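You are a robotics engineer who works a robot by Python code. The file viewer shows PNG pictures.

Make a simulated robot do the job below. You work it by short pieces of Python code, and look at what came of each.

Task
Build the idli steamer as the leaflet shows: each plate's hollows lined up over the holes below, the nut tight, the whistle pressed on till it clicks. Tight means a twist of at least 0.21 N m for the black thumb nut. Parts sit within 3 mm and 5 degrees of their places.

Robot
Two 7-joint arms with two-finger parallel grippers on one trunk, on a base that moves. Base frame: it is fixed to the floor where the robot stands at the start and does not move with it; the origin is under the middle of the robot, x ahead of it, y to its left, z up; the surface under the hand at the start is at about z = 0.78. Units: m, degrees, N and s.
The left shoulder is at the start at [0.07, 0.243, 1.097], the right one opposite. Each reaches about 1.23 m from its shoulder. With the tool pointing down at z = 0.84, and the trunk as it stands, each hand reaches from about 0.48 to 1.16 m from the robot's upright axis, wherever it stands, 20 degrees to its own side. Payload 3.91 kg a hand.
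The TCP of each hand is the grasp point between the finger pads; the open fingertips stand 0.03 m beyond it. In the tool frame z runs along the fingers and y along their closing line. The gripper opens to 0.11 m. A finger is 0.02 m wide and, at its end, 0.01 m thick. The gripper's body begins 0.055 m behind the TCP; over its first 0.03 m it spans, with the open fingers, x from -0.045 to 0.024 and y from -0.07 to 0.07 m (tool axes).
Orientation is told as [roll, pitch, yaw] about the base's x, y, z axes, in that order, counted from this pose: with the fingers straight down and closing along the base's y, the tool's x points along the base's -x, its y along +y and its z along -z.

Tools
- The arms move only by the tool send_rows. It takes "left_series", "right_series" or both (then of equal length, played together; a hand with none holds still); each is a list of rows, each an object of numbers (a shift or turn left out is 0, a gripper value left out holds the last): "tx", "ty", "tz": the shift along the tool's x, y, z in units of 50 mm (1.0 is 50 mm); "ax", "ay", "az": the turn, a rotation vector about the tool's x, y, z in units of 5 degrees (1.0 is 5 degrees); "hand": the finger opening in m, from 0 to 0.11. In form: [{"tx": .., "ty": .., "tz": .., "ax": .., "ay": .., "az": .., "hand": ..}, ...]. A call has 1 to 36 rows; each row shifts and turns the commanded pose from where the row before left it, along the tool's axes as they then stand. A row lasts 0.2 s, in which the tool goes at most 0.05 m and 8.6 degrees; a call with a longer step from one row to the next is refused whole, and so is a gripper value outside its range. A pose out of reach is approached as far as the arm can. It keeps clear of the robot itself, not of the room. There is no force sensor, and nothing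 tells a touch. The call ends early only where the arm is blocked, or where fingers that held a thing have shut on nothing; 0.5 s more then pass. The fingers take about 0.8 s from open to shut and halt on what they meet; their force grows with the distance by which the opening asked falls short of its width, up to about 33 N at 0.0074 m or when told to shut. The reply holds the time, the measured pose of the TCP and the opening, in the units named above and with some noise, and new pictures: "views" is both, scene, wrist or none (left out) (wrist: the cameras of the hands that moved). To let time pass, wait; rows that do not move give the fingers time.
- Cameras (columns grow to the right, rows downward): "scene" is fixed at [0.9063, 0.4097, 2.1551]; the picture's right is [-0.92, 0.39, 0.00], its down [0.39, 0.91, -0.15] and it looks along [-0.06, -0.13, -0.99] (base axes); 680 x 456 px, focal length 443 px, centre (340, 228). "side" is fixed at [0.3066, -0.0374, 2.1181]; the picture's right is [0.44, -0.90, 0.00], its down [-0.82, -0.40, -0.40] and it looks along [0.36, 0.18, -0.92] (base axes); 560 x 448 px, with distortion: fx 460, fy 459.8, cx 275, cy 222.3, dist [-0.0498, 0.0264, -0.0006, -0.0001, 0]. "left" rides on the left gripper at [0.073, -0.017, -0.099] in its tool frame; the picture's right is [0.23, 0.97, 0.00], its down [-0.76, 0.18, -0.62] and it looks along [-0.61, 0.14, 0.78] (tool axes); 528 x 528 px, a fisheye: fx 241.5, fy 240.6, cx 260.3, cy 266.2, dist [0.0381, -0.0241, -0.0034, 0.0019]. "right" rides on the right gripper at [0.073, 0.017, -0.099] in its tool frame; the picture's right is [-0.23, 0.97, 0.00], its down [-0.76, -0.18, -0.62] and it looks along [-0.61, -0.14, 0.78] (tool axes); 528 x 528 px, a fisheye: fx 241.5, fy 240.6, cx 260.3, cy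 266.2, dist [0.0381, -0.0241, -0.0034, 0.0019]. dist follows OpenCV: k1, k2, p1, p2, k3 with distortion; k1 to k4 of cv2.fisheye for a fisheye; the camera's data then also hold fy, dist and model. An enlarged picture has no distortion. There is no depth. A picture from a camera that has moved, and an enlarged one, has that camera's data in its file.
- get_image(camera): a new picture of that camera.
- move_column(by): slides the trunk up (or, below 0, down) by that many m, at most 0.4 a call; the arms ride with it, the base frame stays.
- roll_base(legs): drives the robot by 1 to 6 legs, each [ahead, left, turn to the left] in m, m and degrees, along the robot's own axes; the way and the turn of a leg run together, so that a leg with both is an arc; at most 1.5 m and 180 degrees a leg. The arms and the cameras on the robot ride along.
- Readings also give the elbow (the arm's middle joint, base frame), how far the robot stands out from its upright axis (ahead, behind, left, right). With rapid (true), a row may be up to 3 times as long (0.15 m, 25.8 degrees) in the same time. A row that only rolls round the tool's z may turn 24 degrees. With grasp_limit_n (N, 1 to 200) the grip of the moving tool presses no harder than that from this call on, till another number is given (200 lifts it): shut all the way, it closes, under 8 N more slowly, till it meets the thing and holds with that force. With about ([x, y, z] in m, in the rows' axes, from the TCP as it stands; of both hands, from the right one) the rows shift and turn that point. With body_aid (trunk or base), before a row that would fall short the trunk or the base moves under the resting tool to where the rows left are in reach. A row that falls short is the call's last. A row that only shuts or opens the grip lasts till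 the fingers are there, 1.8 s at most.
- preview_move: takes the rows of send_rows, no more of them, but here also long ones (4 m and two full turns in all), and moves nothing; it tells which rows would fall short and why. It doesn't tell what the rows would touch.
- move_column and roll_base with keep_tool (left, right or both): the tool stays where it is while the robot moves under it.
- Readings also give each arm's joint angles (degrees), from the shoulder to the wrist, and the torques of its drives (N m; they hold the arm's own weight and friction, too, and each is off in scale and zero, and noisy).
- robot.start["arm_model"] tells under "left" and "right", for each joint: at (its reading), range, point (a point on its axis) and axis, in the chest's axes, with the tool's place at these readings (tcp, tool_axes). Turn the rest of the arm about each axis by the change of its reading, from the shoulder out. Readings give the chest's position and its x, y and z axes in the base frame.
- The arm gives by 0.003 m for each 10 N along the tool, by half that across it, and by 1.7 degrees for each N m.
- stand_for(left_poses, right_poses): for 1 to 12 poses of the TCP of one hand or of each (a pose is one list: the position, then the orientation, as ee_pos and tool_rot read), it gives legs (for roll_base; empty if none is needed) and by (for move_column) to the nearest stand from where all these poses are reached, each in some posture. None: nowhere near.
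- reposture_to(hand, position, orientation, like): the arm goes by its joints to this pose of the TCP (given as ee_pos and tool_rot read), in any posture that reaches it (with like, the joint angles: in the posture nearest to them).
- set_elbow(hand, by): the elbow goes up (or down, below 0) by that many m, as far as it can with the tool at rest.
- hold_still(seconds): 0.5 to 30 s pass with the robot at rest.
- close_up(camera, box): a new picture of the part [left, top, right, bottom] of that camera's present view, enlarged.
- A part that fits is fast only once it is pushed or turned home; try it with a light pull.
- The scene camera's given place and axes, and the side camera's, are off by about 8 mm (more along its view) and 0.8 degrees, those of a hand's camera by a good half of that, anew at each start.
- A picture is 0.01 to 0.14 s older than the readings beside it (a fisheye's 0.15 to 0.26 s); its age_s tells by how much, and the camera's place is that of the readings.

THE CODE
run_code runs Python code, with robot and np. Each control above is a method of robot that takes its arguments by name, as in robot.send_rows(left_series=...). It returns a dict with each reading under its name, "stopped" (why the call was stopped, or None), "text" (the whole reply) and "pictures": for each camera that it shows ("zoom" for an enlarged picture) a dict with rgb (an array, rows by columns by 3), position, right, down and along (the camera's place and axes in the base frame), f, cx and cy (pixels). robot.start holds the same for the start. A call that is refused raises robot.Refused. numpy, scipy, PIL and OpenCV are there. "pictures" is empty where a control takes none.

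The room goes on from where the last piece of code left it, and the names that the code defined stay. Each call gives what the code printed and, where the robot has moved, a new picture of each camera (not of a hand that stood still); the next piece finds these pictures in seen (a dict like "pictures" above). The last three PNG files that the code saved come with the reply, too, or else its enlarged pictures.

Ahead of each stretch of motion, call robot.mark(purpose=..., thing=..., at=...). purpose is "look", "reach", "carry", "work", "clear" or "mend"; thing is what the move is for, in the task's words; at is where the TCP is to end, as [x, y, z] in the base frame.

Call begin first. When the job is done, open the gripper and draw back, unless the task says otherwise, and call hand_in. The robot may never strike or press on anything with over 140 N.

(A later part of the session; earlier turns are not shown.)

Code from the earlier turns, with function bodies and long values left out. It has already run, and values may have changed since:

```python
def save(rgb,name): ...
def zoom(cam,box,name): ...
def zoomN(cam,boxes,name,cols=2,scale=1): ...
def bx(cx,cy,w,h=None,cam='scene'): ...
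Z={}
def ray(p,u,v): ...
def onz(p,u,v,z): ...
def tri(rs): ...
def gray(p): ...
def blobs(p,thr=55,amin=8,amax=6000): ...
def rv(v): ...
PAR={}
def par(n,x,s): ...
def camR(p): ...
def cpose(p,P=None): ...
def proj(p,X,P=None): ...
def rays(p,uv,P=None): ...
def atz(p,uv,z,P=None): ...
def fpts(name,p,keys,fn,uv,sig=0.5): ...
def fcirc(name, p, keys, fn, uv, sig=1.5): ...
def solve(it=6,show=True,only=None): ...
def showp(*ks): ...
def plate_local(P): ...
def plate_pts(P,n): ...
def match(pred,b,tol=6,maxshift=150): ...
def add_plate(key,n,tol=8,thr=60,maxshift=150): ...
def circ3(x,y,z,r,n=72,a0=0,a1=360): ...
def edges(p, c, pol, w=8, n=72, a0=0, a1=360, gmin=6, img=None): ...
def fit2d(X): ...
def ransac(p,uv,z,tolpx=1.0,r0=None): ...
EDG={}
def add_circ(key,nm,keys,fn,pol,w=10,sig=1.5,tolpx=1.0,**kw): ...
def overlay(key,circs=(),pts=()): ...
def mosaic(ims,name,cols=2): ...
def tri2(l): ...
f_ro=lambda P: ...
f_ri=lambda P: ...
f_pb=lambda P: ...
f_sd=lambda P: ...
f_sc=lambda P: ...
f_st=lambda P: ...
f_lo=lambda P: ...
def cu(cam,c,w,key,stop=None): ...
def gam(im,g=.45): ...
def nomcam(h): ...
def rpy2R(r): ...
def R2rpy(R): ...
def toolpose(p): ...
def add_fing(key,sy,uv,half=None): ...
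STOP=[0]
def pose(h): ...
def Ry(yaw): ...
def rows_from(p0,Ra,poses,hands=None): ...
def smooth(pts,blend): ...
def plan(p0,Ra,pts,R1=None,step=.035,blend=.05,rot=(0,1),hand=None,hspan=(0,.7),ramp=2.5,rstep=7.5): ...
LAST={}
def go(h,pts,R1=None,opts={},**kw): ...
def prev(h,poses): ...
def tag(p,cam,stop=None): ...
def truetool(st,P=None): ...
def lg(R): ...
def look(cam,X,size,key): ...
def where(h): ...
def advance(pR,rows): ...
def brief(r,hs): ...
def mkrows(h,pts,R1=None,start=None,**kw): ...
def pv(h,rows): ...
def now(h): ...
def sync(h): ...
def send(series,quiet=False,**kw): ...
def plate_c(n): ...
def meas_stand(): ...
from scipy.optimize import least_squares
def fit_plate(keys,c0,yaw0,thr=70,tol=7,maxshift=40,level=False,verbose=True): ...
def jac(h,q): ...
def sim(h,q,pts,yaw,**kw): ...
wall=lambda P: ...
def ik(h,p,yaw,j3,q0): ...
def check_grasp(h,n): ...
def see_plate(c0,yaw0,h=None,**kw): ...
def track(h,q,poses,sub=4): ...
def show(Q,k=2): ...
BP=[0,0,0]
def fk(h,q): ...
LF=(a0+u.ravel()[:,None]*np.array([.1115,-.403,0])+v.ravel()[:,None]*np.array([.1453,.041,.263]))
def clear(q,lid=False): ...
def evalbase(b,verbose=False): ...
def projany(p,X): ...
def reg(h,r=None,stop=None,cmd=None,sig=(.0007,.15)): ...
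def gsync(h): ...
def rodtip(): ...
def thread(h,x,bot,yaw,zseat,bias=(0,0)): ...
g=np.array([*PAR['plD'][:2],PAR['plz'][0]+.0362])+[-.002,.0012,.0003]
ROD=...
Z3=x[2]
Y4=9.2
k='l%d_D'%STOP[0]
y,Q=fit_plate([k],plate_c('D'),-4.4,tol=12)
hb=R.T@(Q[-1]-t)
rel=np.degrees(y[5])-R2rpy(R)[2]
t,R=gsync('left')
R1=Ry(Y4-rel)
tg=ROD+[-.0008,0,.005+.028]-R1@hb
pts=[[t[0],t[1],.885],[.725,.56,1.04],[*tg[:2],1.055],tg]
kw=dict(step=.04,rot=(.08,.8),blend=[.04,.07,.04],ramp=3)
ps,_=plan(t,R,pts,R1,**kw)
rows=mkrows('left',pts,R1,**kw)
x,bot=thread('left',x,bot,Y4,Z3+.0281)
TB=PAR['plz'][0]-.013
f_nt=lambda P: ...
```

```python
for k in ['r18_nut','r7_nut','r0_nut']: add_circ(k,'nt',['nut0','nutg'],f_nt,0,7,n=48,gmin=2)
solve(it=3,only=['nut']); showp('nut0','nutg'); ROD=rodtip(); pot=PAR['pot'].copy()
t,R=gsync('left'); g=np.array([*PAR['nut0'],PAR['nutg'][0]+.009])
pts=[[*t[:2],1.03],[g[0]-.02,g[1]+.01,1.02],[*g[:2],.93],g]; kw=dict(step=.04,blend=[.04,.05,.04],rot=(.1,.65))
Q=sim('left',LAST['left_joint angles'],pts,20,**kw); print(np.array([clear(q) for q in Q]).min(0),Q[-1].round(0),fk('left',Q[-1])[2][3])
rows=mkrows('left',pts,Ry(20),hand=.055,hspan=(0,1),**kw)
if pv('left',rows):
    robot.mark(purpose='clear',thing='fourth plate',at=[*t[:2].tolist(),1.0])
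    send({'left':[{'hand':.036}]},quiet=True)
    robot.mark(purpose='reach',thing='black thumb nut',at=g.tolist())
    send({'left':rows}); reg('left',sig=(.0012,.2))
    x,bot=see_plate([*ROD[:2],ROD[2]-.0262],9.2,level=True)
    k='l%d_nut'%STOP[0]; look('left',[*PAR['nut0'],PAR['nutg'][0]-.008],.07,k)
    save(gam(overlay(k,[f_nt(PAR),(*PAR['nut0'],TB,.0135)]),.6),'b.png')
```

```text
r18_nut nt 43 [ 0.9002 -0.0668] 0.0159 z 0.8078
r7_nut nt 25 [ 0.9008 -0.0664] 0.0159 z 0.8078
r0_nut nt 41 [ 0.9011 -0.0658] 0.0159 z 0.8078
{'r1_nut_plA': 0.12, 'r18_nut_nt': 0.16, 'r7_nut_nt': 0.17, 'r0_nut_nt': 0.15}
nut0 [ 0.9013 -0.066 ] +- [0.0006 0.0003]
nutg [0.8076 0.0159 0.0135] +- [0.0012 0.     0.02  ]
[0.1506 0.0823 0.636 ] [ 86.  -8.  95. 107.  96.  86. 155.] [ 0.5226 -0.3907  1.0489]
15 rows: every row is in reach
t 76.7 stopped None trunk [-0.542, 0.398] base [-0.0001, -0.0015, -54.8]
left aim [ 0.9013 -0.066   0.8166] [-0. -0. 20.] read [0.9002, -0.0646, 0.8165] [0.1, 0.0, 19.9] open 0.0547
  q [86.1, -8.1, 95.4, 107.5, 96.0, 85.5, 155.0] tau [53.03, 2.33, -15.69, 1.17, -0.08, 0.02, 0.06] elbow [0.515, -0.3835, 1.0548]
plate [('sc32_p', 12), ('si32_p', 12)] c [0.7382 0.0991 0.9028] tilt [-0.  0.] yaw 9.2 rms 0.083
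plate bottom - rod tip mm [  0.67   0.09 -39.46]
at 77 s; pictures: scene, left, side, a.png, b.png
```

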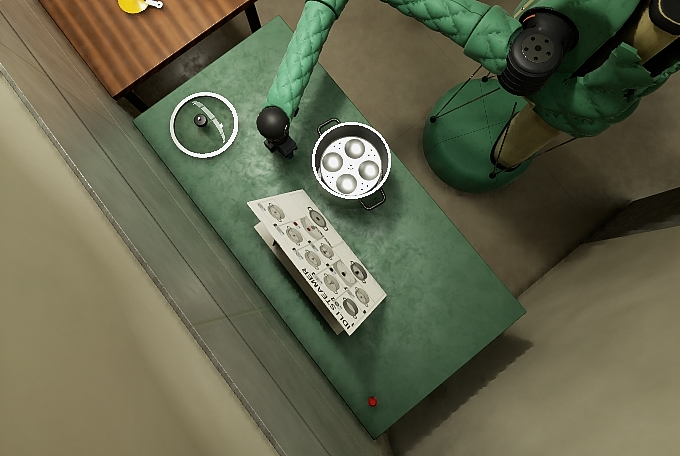

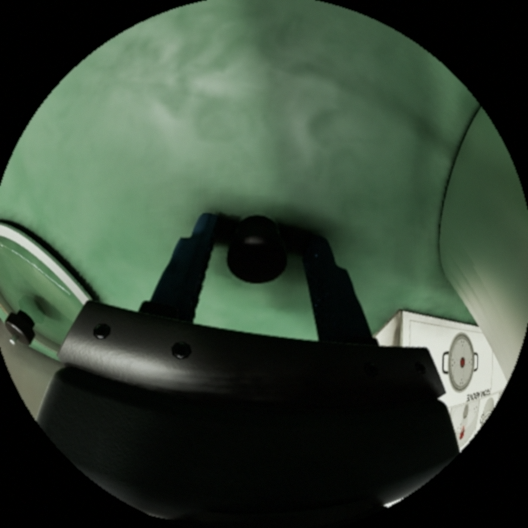

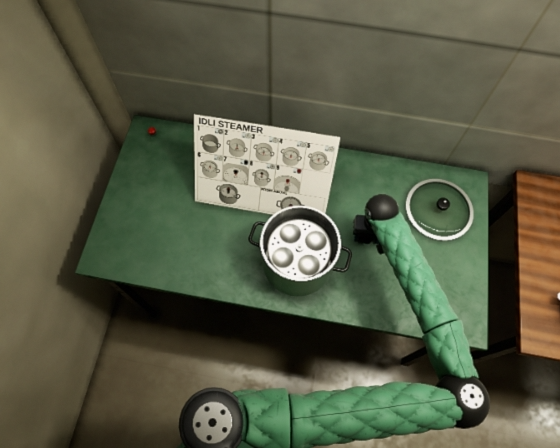

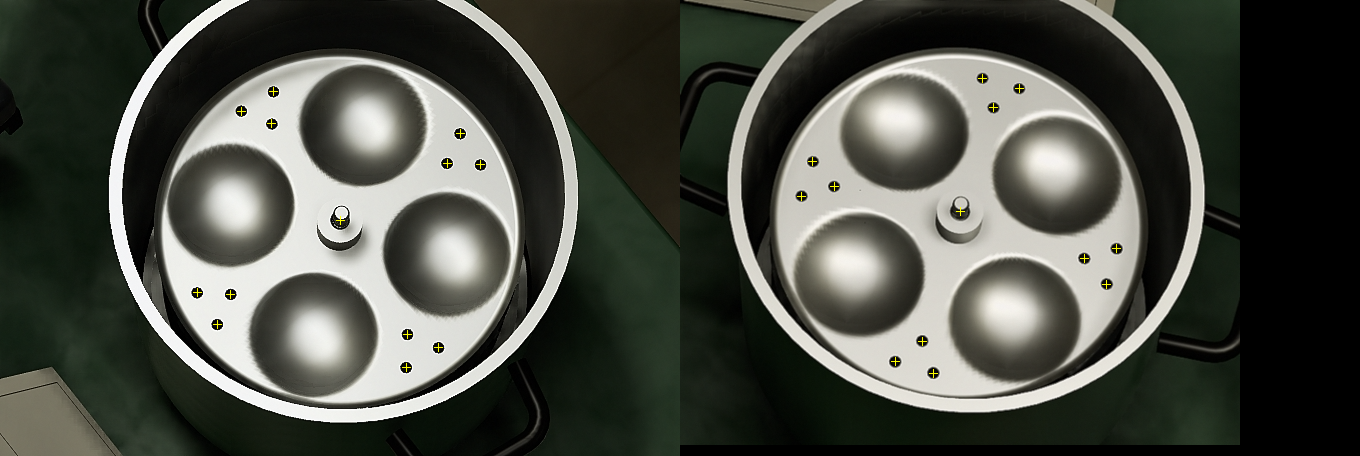

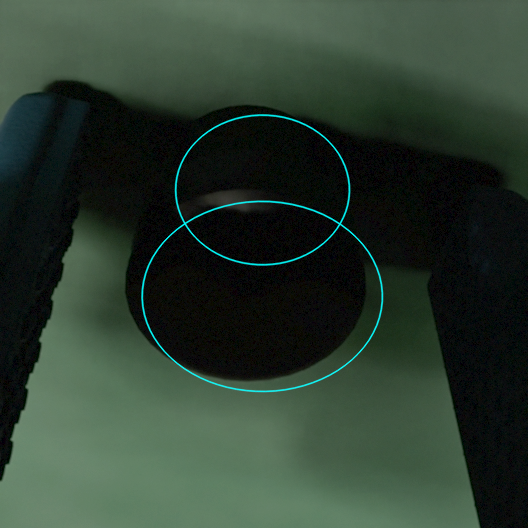

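```python
def fit_disc(key,c0,r,pol=1,w=20,arc=(-95,95),gmin=2,img=None,rfree=False):
    p=Z[key]; o,_=cpose(p); az=np.degrees(np.arctan2(c0[1]-o[1],c0[0]-o[0])); c=np.array(c0,float)
    for it,ww in enumerate([w,4,3]):
        uv=edges(p,(*c,r),pol,ww,n=60,a0=az+arc[0],a1=az+arc[1],gmin=gmin,img=img); uv,cc,rr=ransac(p,uv,c[2],1.0,r)
        c=o+(np.r_[cc,c[2]]-o)*r/rr
    EDG[(key,'d')]=uv; return c,len(uv)
c,n=fit_disc(k,[*PAR['nut0'],PAR['nutg'][0]],.0159,w=24); t,R=truetool(Z[k]['stop']); nb=R.T@(c-t); print(c,n,'nut top in tool',nb)
def tipfit(keys,c0,r=.003):
    rs=[]
    for kk in keys:
        uv=edges(Z[kk],(*c0,r),-1,3,n=24); uv,cc,rr=ransac(Z[kk],uv,c0[2],.7,r); o,_=cpose(Z[kk]); d=np.r_[cc,c0[2]]-o; rs.append((o,d/np.linalg.norm(d))); print(kk,len(uv),cc,round(rr,4))
    return tri(rs)
print(tipfit(['sc32_p','si32_p'],ROD),ROD)
look('left',PAR['lid0']-[0,0,.018],.04,'l32_lid')
mosaic([gam(overlay(k,[(*c,.0159)]),.6),gam(overlay('l32_lid',[],[PAR['lid0']]),.6)],'b.png')
```

```text
[ 0.9011 -0.0687  0.8072] 60 nut top in tool [ 0.0013 -0.003   0.0082]
sc32_p 24 [0.7378 0.0992] 0.0029
si32_p 24 [0.7376 0.0991] 0.0028
(array([0.7378, 0.0991, 0.9289]), [6.220827277532791e-06, 6.2208272775631596e-06]) [0.7376 0.099  0.9293]
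at 77 s; pictures: b.png
```

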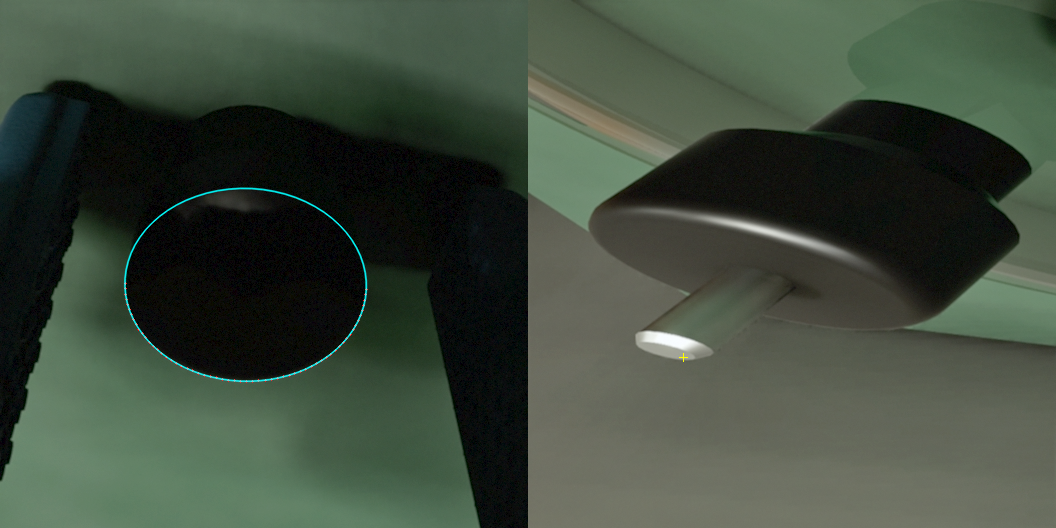

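```python
ROD=np.array([.7378,.0991,.929])
fcirc(k+'_nt',Z[k],['nut0','nutg'],f_nt,EDG[(k,'d')],1.5); fpts('l32_lidtip',Z['l32_lid'],['lid0'],lambda P:P['lid0'],[669-528,349],2.); solve(it=3,only=['32'])
send({'left':[{'tx':nb[0]/.05,'ty':nb[1]/.05,'hand':.042},{'tx':0},{'hand':0}]}); reg('left',sig=(.0012,.2))
def nut_in_tool(c0,w=20):
    k='l%d_nut'%STOP[0]; look('left',np.array(c0)-[0,0,.008],.07,k); c,n=fit_disc(k,c0,.0159,w=w); t,R=truetool(Z[k]['stop']); nb=R.T@(c-t); print(c,n,'nut top in tool',nb); return k,c,nb
k,c,nb=nut_in_tool([*PAR['nut0'],PAR['nutg'][0]])
t,R=gsync('left'); R1=Ry(47); tg=ROD+[-.0006,0,.004+.028]-R1@nb
rows=mkrows('left',[[t[0],t[1],.93],[t[0]-.015,t[1]+.01,1.03],[*tg[:2],1.035],tg],R1,step=.038,rot=(.35,.9),blend=[.04,.05,.04],ramp=3)
if abs(nb[0])<.002 and pv('left',rows):
    robot.mark(purpose='carry',thing='black thumb nut',at=[*tg[:2].tolist(),.962])
    send({'left':rows}); reg('left',sig=(.0012,.2))
    par('plT',[*x[:2],x[5]],[.0001,.0001,.001]); TOPZ=x[2]
    def hand_rel(yaw=9.2):
        # pose of the top plate as the hand camera sees it, against the fixed cameras' -> correction
        ks=[]
        t,R=now('left')
        k='l%d_p'%STOP[0]; look('left',[*ROD[:2],TOPZ],.15,k); y,Q=fit_plate([k],[*ROD[:2],TOPZ],yaw,tol=12); return k,y,Q
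    kp,y,Q=hand_rel(); corr=x[:3]-y[:3]; print('corr',corr)
    t,R=now('left'); k,c,nb=nut_in_tool(t+R@nb)
    print('nut bottom - rod tip mm',((c+corr-[0,0,.028]-ROD)*1e3).round(2))
    t,R=truetool(Z[k]['stop']); look('left',t+R@[0,0,.03],.055,'l%d_f'%STOP[0])
    mosaic([gam(overlay(k,[(*c,.0159),(*c[:2],c[2]-.028,.0135)]),.6),overlay(kp,[],Q),gam(Z['l%d_f'%STOP[0]]['rgb'],.5)],'b.png')
```

```text
{'st_left_32_kin': 0.55, 'l32_nut_nt': 0.18, 'l32_lidtip': 0.29}
t 77.9 stopped None trunk [-0.542, 0.398] base [-0.0001, -0.0015, -54.8]
left aim [ 0.9011 -0.0692  0.8166] [-0. -0. 20.] read [0.9, -0.0678, 0.8165] [0.3, 0.0, 20.0] open 0.0306
  q [86.0, -8.4, 95.4, 107.4, 95.9, 85.4, 155.4] tau [51.97, 3.38, -17.68, 0.82, -0.24, 0.21, 0.04] elbow [0.5113, -0.3819, 1.0569]
[ 0.8997 -0.0683  0.807 ] 43 nut top in tool [-0.0001  0.0006  0.0095]
15 rows: every row is in reach
t 81.4 stopped None trunk [-0.542, 0.398] base [-0.0001, -0.0015, -54.7]
left aim [0.7376 0.0986 0.9705] [-0.  0. 47.] read [0.7366, 0.0988, 0.9714] [0.0, 0.0, 47.0] open 0.0306
  q [95.5, -3.8, 84.4, 131.3, 82.3, 91.2, 153.9] tau [43.68, 0.88, -14.97, -2.34, -0.05, 0.29, 0.08] elbow [0.551, -0.3576, 1.1542]
plate [('l34_p', 7)] c [0.7383 0.0978 0.9019] tilt [0.07 0.04] yaw 9.33 rms 0.049
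corr [-0.      0.0014  0.0009]
[0.7373 0.0998 0.9613] 44 nut top in tool [-0.0005  0.0006  0.01  ]
nut bottom - rod tip mm [-0.52  2.04  5.21]
at 81 s; pictures: scene, left, side, b.png
```

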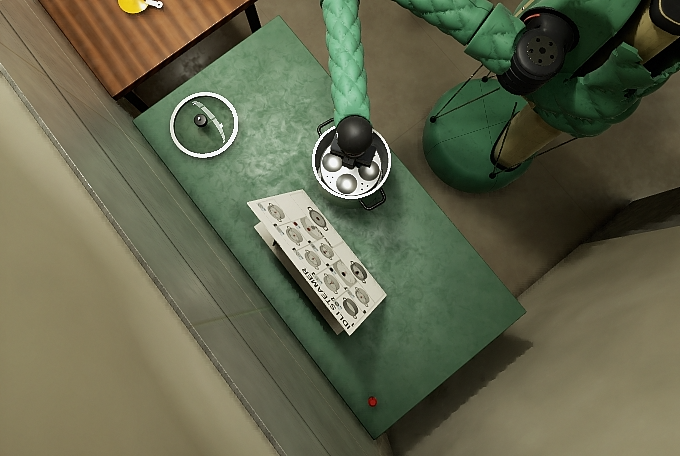

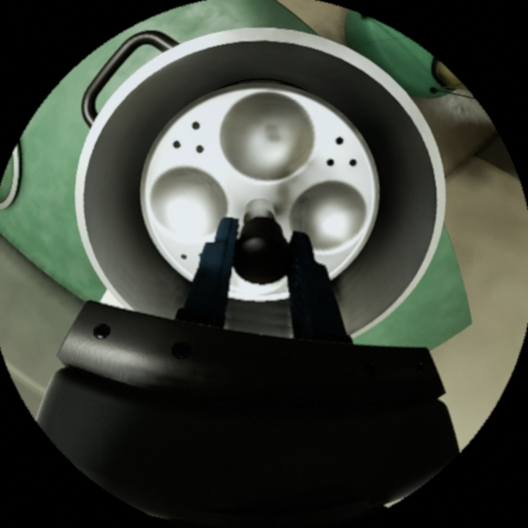

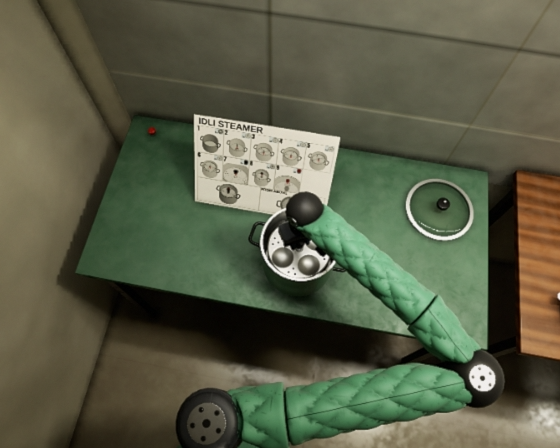

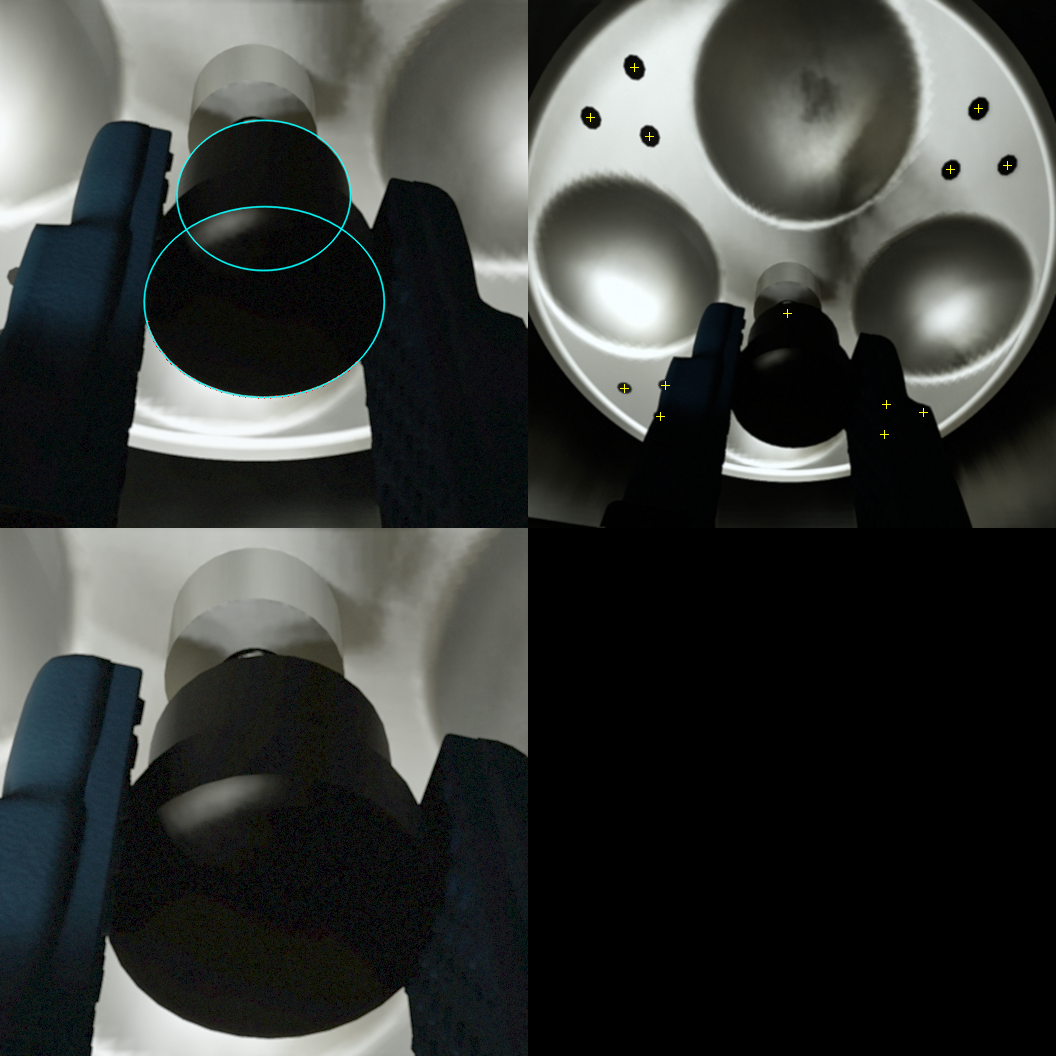

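```python
def arc_pts(key,c,r,near,half,w=4,gmin=.7,pol=1):
    p=Z[key]; o,_=cpose(p); az=np.degrees(np.arctan2(c[1]-o[1],c[0]-o[0]))+(180 if near else 0)
    uv=edges(p,(*c,r),pol,w,n=50,a0=az-half,a1=az+half,gmin=gmin); return ransac(p,uv,c[2],1.0,r)[0]
def rres(key,uv,c,r): return (np.linalg.norm(atz(Z[key],uv,c[2])[:,:2]-c[:2],axis=1)-r)*1e3
c0=np.array([*PAR['nut0'],PAR['nutg'][0]])
ub=arc_pts('l32_nut',c0-[0,0,.028],.0135,True,35); ub2=arc_pts('r18_nut',c0-[0,0,.028],.0135,True,80,5); ub3=arc_pts('r7_nut',c0-[0,0,.028],.0135,True,80,9)
k='l34_nut'; ut=EDG[(k,'d')]; ub4=arc_pts(k,c-[0,0,.028],.0135,True,75,5)
def f(v):
    h,rb=v[:2]; cc=v[2:]
    return np.r_[rres('l32_nut',ub,c0-[0,0,h],rb),rres('r18_nut',ub2,c0-[0,0,h],rb),rres('r7_nut',ub3,c0-[0,0,h],rb)*.5,rres(k,ut,cc,.01595),rres(k,ub4,cc-[0,0,h],rb)]
s=least_squares(f,[.028,.0135,*c],x_scale=.001); print(s.x,np.sqrt(np.mean(s.fun**2))); NH,NR=s.x[:2]; c=s.x[2:]
t,R=truetool(Z[k]['stop']); nb=R.T@(c-t); print('in tool',nb,'nut bottom - rod tip mm',((c+corr-[0,0,NH]-ROD)*1e3).round(2)); print('rod tip in tool',R.T@(ROD-corr-t),'true-aim',t+corr-now('left')[0])
```

```text
[0.028  0.0134 0.7374 0.0998 0.9612] 0.037080930924217735
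in tool [-0.0006  0.0006  0.0101] nut bottom - rod tip mm [-0.46  2.1   5.04]
rod tip in tool [ 0.0006 -0.0012  0.0432] true-aim [-0.0001  0.0017  0.0017]
at 81 s; pictures: none, as the robot has not moved
```

```python
def nut_state(yaw=None,show=True):
    global nb,PY
    t,R=now('left'); reg('left',sig=(.002,.3))
    yaw=PY if yaw is None else yaw
    kp,y,Q=hand_rel(yaw)
    ks=['sc%d_p'%STOP[0],'si%d_p'%STOP[0]]; look('scene',[*ROD[:2],TOPZ],.2,ks[0]); look('side',[*ROD[:2],TOPZ],.2,ks[1]); xx,P=fit_plate(ks,[*ROD[:2],TOPZ],yaw); PY=np.degrees(xx[5])
    corr=xx[:3]-y[:3]; k='l%d_nut'%STOP[0]; tt,RR=truetool(Z[kp]['stop']); c=tt+RR@nb; look('left',c-[0,0,.01],.07,k)
    for w in (16,4):
        ut=arc_pts(k,c,.01595,False,60,w); ub=arc_pts(k,c-[0,0,NH],NR,True,65,w)
        s=least_squares(lambda v:np.r_[rres(k,ut,v,.01595),rres(k,ub,v-[0,0,NH],NR)],c,x_scale=.001); c=s.x
    nb=RR.T@(c-tt); e=c+corr-[0,0,NH]-ROD
    print('nut in tool',nb,'rms',np.sqrt(np.mean(s.fun**2)).round(3),'| bottom-rodtip',(e*1e3).round(2),'gap to hub',round((c[2]-NH-Q[-1][2])*1e3,2),'| true-aim',((tt+corr-t)*1e3).round(2),'yaw true-aim',round((R2rpy(RR)[2]+np.degrees(xx[5]-y[5])-R2rpy(R)[2]+180)%360-180,2))
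    if show: mosaic([gam(overlay(k,[(*c,.0159),(*c[:2],c[2]-NH,NR)]),.6),overlay(ks[0],[],P)],'b.png')
    return e,tt+corr
PY=9.2
e=c+corr-[0,0,NH]-ROD; t,R=now('left'); d=-e[:2]
send({'left':mkrows('left',[t+[*d,-.003],t+[*d,-.0085]],R,step=.004,blend=.001,ramp=1.5)})
e,tt=nut_state()
```

```text
t 82.4 stopped None trunk [-0.542, 0.398] base [-0.0001, -0.0015, -54.8]
left aim [0.738  0.0965 0.962 ] [-0.  0. 47.] read [0.7381, 0.0963, 0.9635] [0.1, 0.1, 46.9] open 0.0306
  q [94.9, -4.0, 85.2, 131.4, 83.3, 91.0, 154.1] tau [44.69, 0.67, -15.54, -2.13, -0.38, 0.25, 0.16] elbow [0.5499, -0.3628, 1.148]
plate [('l35_p', 7)] c [0.7383 0.0976 0.8995] tilt [0.04 0.13] yaw 9.33 rms 0.047
plate [('sc35_p', 6), ('si35_p', 6)] c [0.7389 0.099  0.902 ] tilt [-0.24  0.04] yaw 9.2 rms 0.038
nut in tool [0.0021 0.0001 0.0073] rms 0.199 | bottom-rodtip [-0.56 -2.53  0.07] gap to hub 12.29 | true-aim [0.68 1.5  2.38] yaw true-aim -0.28
at 82 s; pictures: scene, left, side, b.png
```

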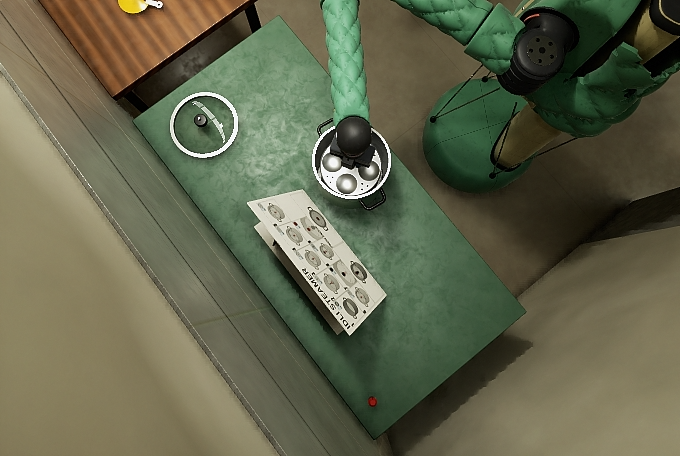

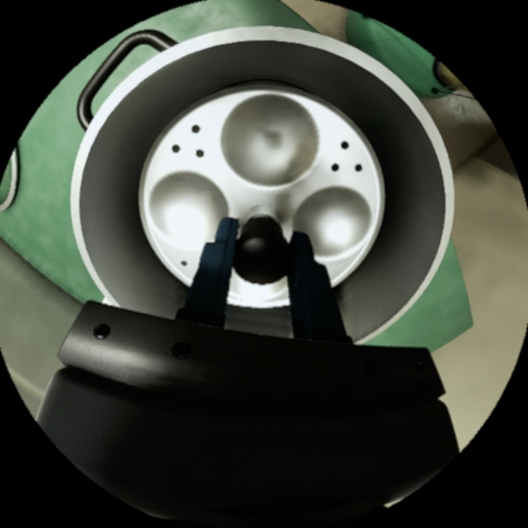

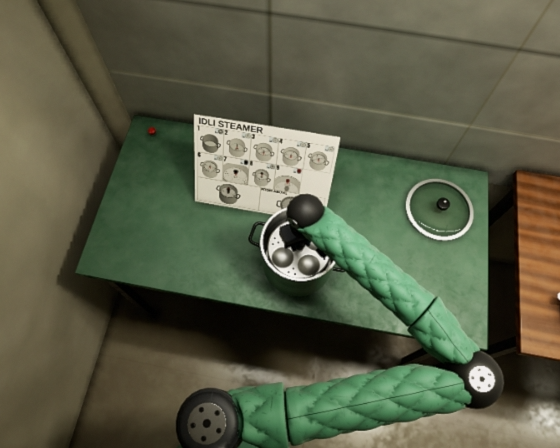

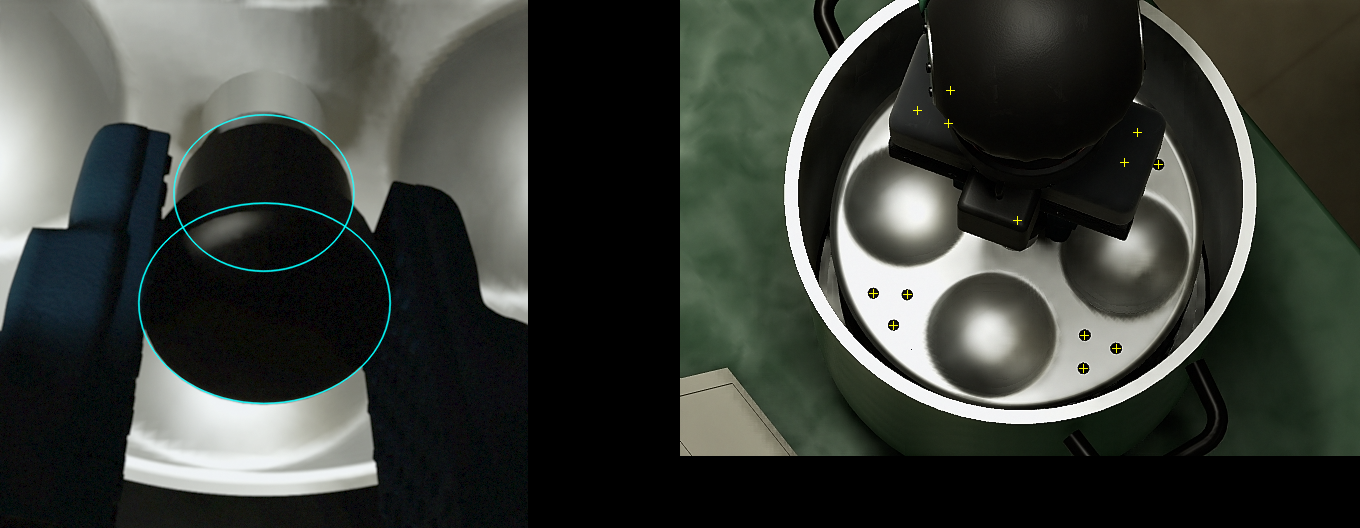

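```python
def arc_pts(key,c,r,near,half,w=4,gmin=.7,pol=1):
    p=Z[key]; o,_=cpose(p); az=np.degrees(np.arctan2(c[1]-o[1],c[0]-o[0]))+(180 if near else 0)
    img=40*np.log(gray(p)+8) if w>4 else None
    uv=edges(p,(*c,r),pol,w,n=50,a0=az-half,a1=az+half,gmin=gmin,img=img); return ransac(p,uv,c[2],1.0,r)[0]
nb=np.array([-.0006,.0006,.0101]); e,tt=nut_state()
```

```text
plate [('l35_p', 7)] c [0.7383 0.0976 0.8995] tilt [0.04 0.13] yaw 9.33 rms 0.047
plate [('sc35_p', 6), ('si35_p', 6)] c [0.7389 0.099  0.902 ] tilt [-0.23  0.04] yaw 9.2 rms 0.038
nut in tool [-0.0005  0.0006  0.01  ] rms 0.036 | bottom-rodtip [ 0.76 -0.27 -2.67] gap to hub 9.55 | true-aim [0.68 1.5  2.38] yaw true-aim -0.28
at 82 s; pictures: b.png
```

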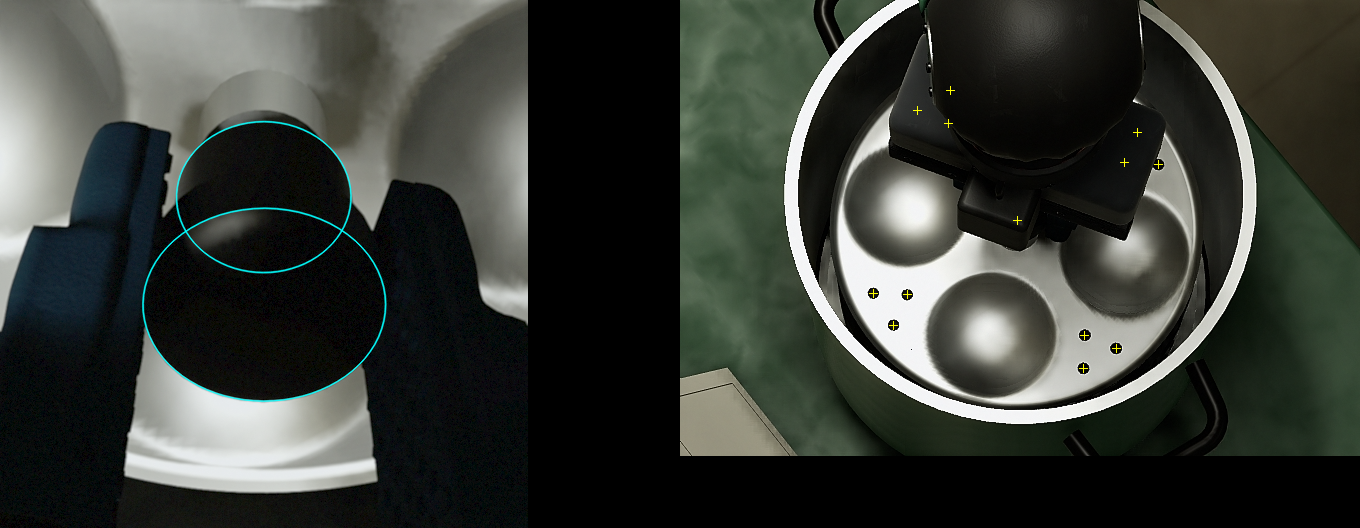

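```python
t,R=now('left')
send({'left':mkrows('left',[t+[-.0003,0,-.0045]],R,step=.003,ramp=1)})
e,tt=nut_state()
```

```text
t 83.0 stopped None trunk [-0.542, 0.398] base [-0.0001, -0.0015, -54.8]
left aim [0.7377 0.0965 0.9575] [-0.  0. 47.] read [0.7384, 0.096, 0.9591] [0.2, -0.1, 47.0] open 0.0306
  q [94.6, -4.0, 85.5, 131.4, 83.6, 90.9, 154.1] tau [45.13, 0.55, -14.51, -1.31, 0.13, 0.53, -0.03] elbow [0.5485, -0.3609, 1.146]
plate [('l36_p', 7)] c [0.738  0.0974 0.8993] tilt [0.14 0.24] yaw 9.35 rms 0.046
plate [('sc36_p', 6), ('si36_p', 6)] c [0.7388 0.0991 0.9021] tilt [-0.29  0.03] yaw 9.2 rms 0.032
nut in tool [-0.0006  0.0007  0.0101] rms 0.027 | bottom-rodtip [ 0.66  0.19 -5.45] gap to hub 6.66 | true-aim [0.88 1.83 4.19] yaw true-aim -0.26
at 83 s; pictures: scene, left, side, b.png
```

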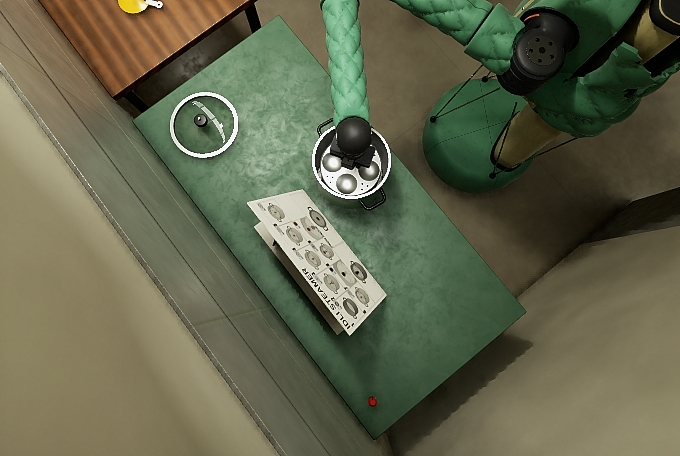

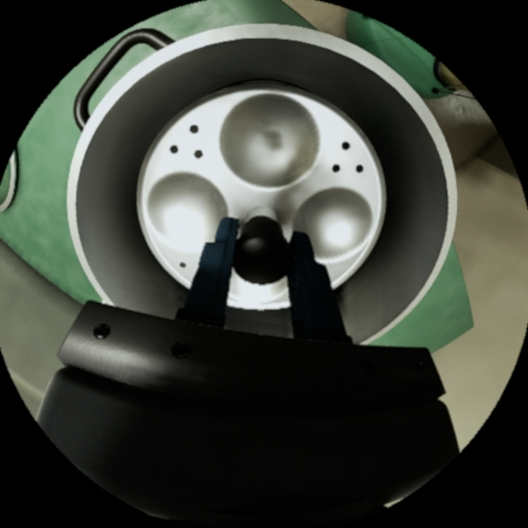

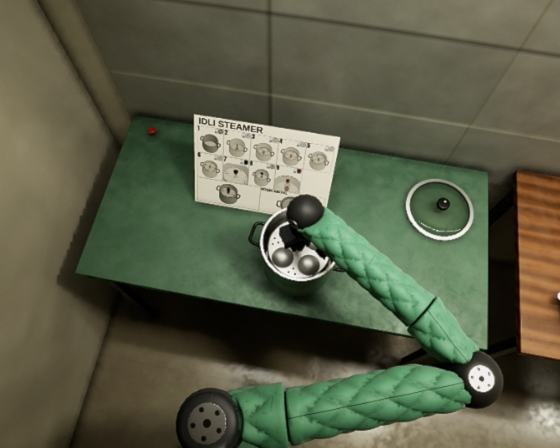

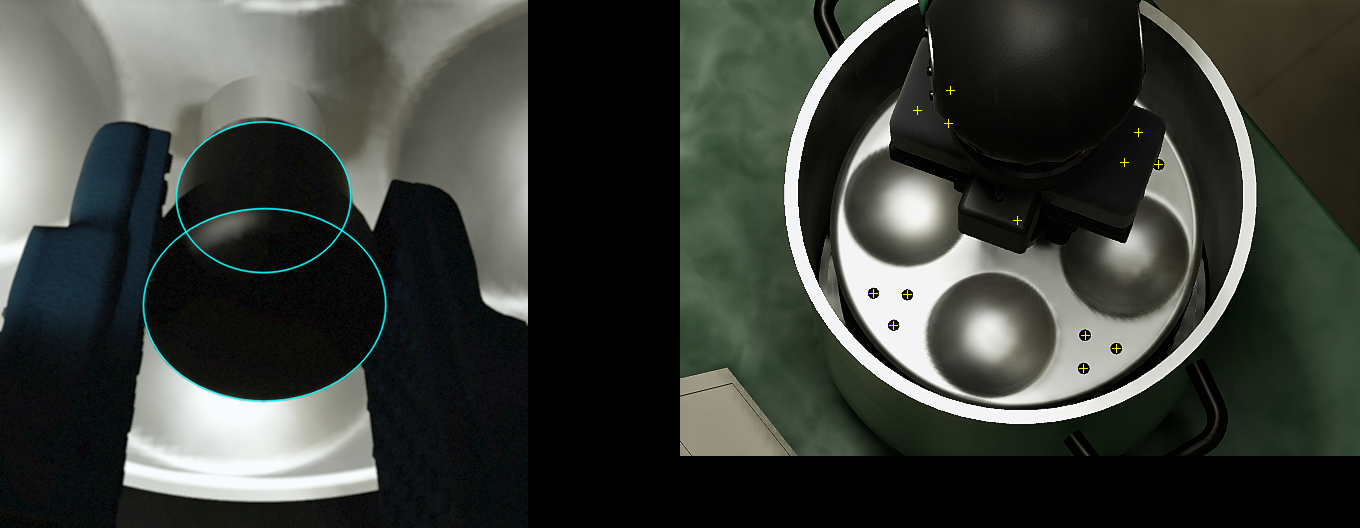

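```python
import time; time.sleep(.5)
e,tt=nut_state(show=False); print(Z['l36_p']['age_s'],Z['sc36_p']['age_s']); save(np.zeros((8,8,3)),'b.png')
```

```text
plate [('l36_p', 7)] c [0.738  0.0974 0.8993] tilt [0.14 0.24] yaw 9.35 rms 0.048
plate [('sc36_p', 6), ('si36_p', 6)] c [0.7388 0.0991 0.9021] tilt [-0.28  0.03] yaw 9.2 rms 0.031
nut in tool [-0.0006  0.0007  0.0101] rms 0.027 | bottom-rodtip [ 0.66  0.19 -5.45] gap to hub 6.67 | true-aim [0.88 1.83 4.19] yaw true-aim -0.26
0.216 0.091
at 83 s; pictures: b.png
```

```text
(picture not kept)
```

```python
send({'left':[{'tz':.002/.05},{'tz':.0015/.05},{'tx':0},{'tx':0}]})
e,tt=nut_state()
```

```text
t 83.9 stopped None trunk [-0.542, 0.398] base [-0.0001, -0.0015, -54.8]
left aim [0.7377 0.0965 0.954 ] [-0.  0. 47.] read [0.7383, 0.096, 0.9591] [0.1, 0.0, 46.8] open 0.0306
  q [94.6, -4.0, 85.5, 131.4, 83.7, 90.9, 154.1] tau [42.0, 0.81, -10.11, -1.15, -0.3, 0.68, 0.08] elbow [0.5499, -0.3603, 1.1425]
plate [('l37_p', 7)] c [0.7378 0.0973 0.9014] tilt [-0.01  0.13] yaw 9.35 rms 0.037
plate [('sc37_p', 6), ('si37_p', 6)] c [0.7388 0.099  0.9019] tilt [-0.19  0.11] yaw 9.2 rms 0.033
nut in tool [-0.0007  0.0007  0.0102] rms 0.022 | bottom-rodtip [ 0.65  0.12 -7.9 ] gap to hub 4.4 | true-aim [0.8  1.71 5.3 ] yaw true-aim -0.28
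at 84 s; pictures: scene, side, b.png
```

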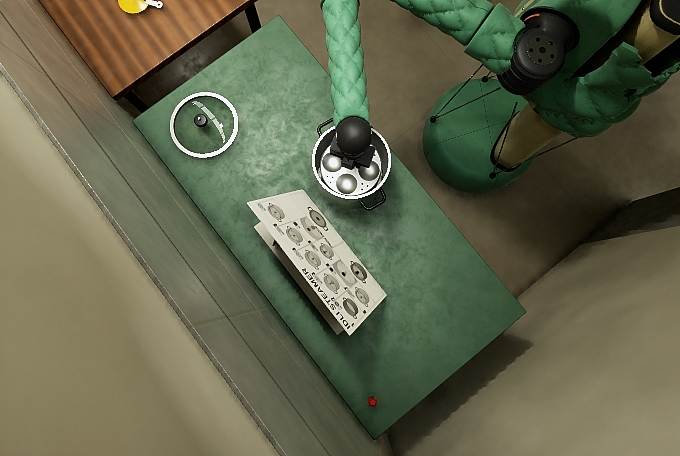

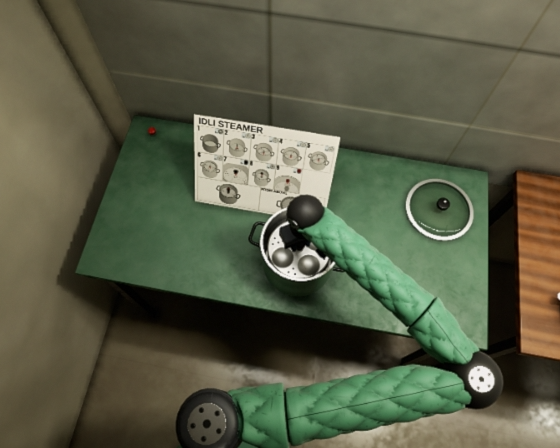

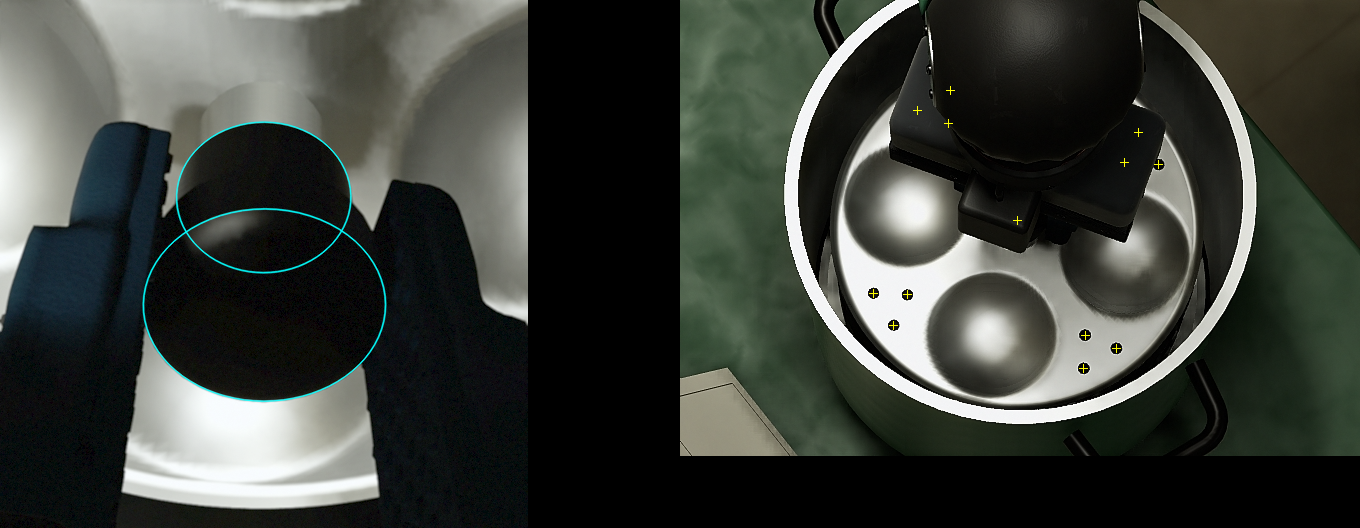

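```python
def roll(deg,mx=23):
    for n in range(1,40):
        k=np.arange(n)+.5; v=np.minimum(1,np.minimum((k+.3)/1.6,(n-k+.3)/1.6)); v=v/v.sum()*deg
        if np.abs(v).max()<=mx: return [{'az':float(a/5)} for a in v]
robot.mark(purpose='work',thing='black thumb nut',at=[*ROD[:2].tolist(),.955])
send({'left':roll(180)+[{'tx':0}]})
e,tt=nut_state()
```

```text
t 86.1 stopped None trunk [-0.542, 0.398] base [-0.0001, -0.0016, -54.8]
left aim [0.7377 0.0965 0.954 ] [   0.   -0. -133.] read [0.7382, 0.0961, 0.9566] [0.0, 0.4, -132.8] open 0.0306
  q [103.9, -4.4, 91.3, 131.4, 80.3, 80.9, -24.1] tau [40.35, 0.37, -11.98, -0.54, -1.29, -0.3, 0.14] elbow [0.5406, -0.3495, 1.2246]
plate [('l38_p', 6)] c [0.7399 0.095  0.9013] tilt [-0.05  0.  ] yaw 6.54 rms 0.019
plate [('sc38_p', 6), ('si38_p', 8)] c [0.7366 0.0953 0.9019] tilt [-0.15  0.23] yaw 8.13 rms 0.051
nut in tool [-0.0006  0.0007  0.0101] rms 0.023 | bottom-rodtip [-1.75 -3.97 -8.49] gap to hub 3.84 | true-aim [-1.81 -0.5   4.68] yaw true-aim 1.75
at 86 s; pictures: scene, left, side, b.png
```

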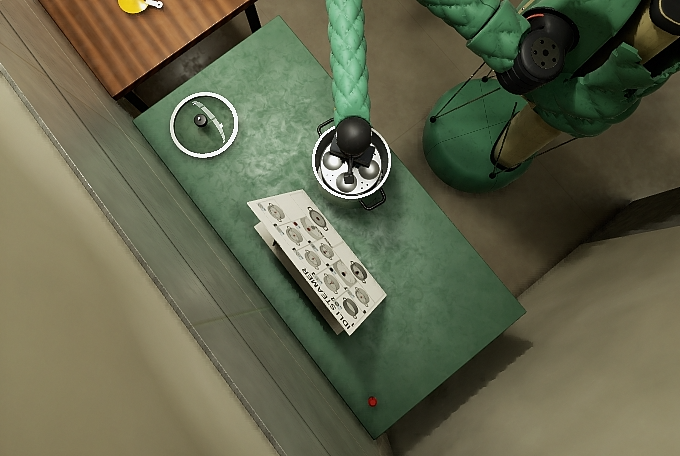

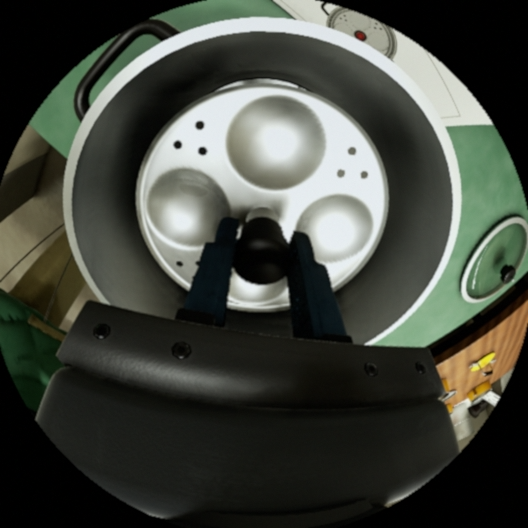

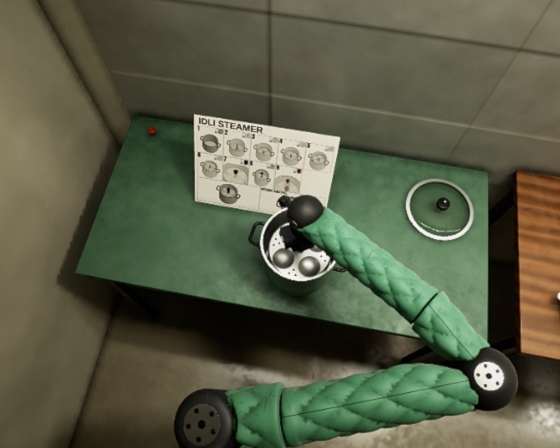

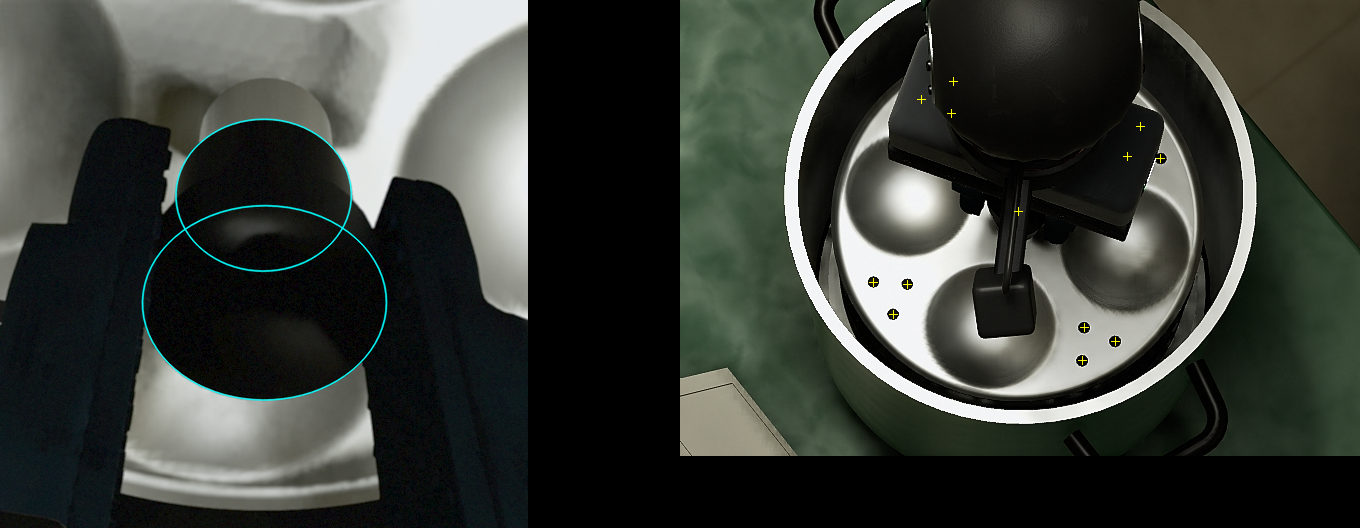

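```python
def pot_now():
    out=[]
    for k in ['sc%d_p'%STOP[0],'si%d_p'%STOP[0]]:
        c=f_ro(PAR); uv=edges(Z[k],c,-1,7); uv,cc,r=ransac(Z[k],uv,c[2],1.,c[3]); out.append(cc)
    print('pot shift mm',((np.array(out)-PAR['pot'])*1e3).round(2).tolist()); return np.mean(out,0)
pot_now()
send({'left':roll(128)+[{'tx':0},{'tx':0}]})
e,tt=nut_state(); pot_now()
```

```text
pot shift mm [[0.03, -0.06], [0.22, -0.05]]
t 88.0 stopped None trunk [-0.542, 0.398] base [-0.0001, -0.0015, -54.7]
left aim [0.7377 0.0965 0.954 ] [ 0.  0. 99.] read [0.7371, 0.096, 0.9584] [0.2, 0.2, 99.3] open 0.0306
  q [114.7, -3.4, 98.0, 131.4, 75.2, 69.9, -149.6] tau [40.12, -2.3, -11.78, -2.89, 0.31, -0.45, -0.01] elbow [0.5261, -0.3202, 1.3187]
plate [('l39_p', 10)] c [0.7357 0.0968 0.9018] tilt [-0.   -0.04] yaw 7.25 rms 0.041
plate [('sc39_p', 9), ('si39_p', 9)] c [0.7359 0.0994 0.9018] tilt [-0.11  0.11] yaw 7.58 rms 0.066
nut in tool [-0.0006  0.0007  0.0101] rms 0.024 | bottom-rodtip [-2.42  0.48 -8.96] gap to hub 3.44 | true-aim [-1.55  2.55  4.17] yaw true-aim 0.48
pot shift mm [[0.04, -0.03], [0.13, 0.01]]
at 88 s; pictures: scene, left, side, b.png
```

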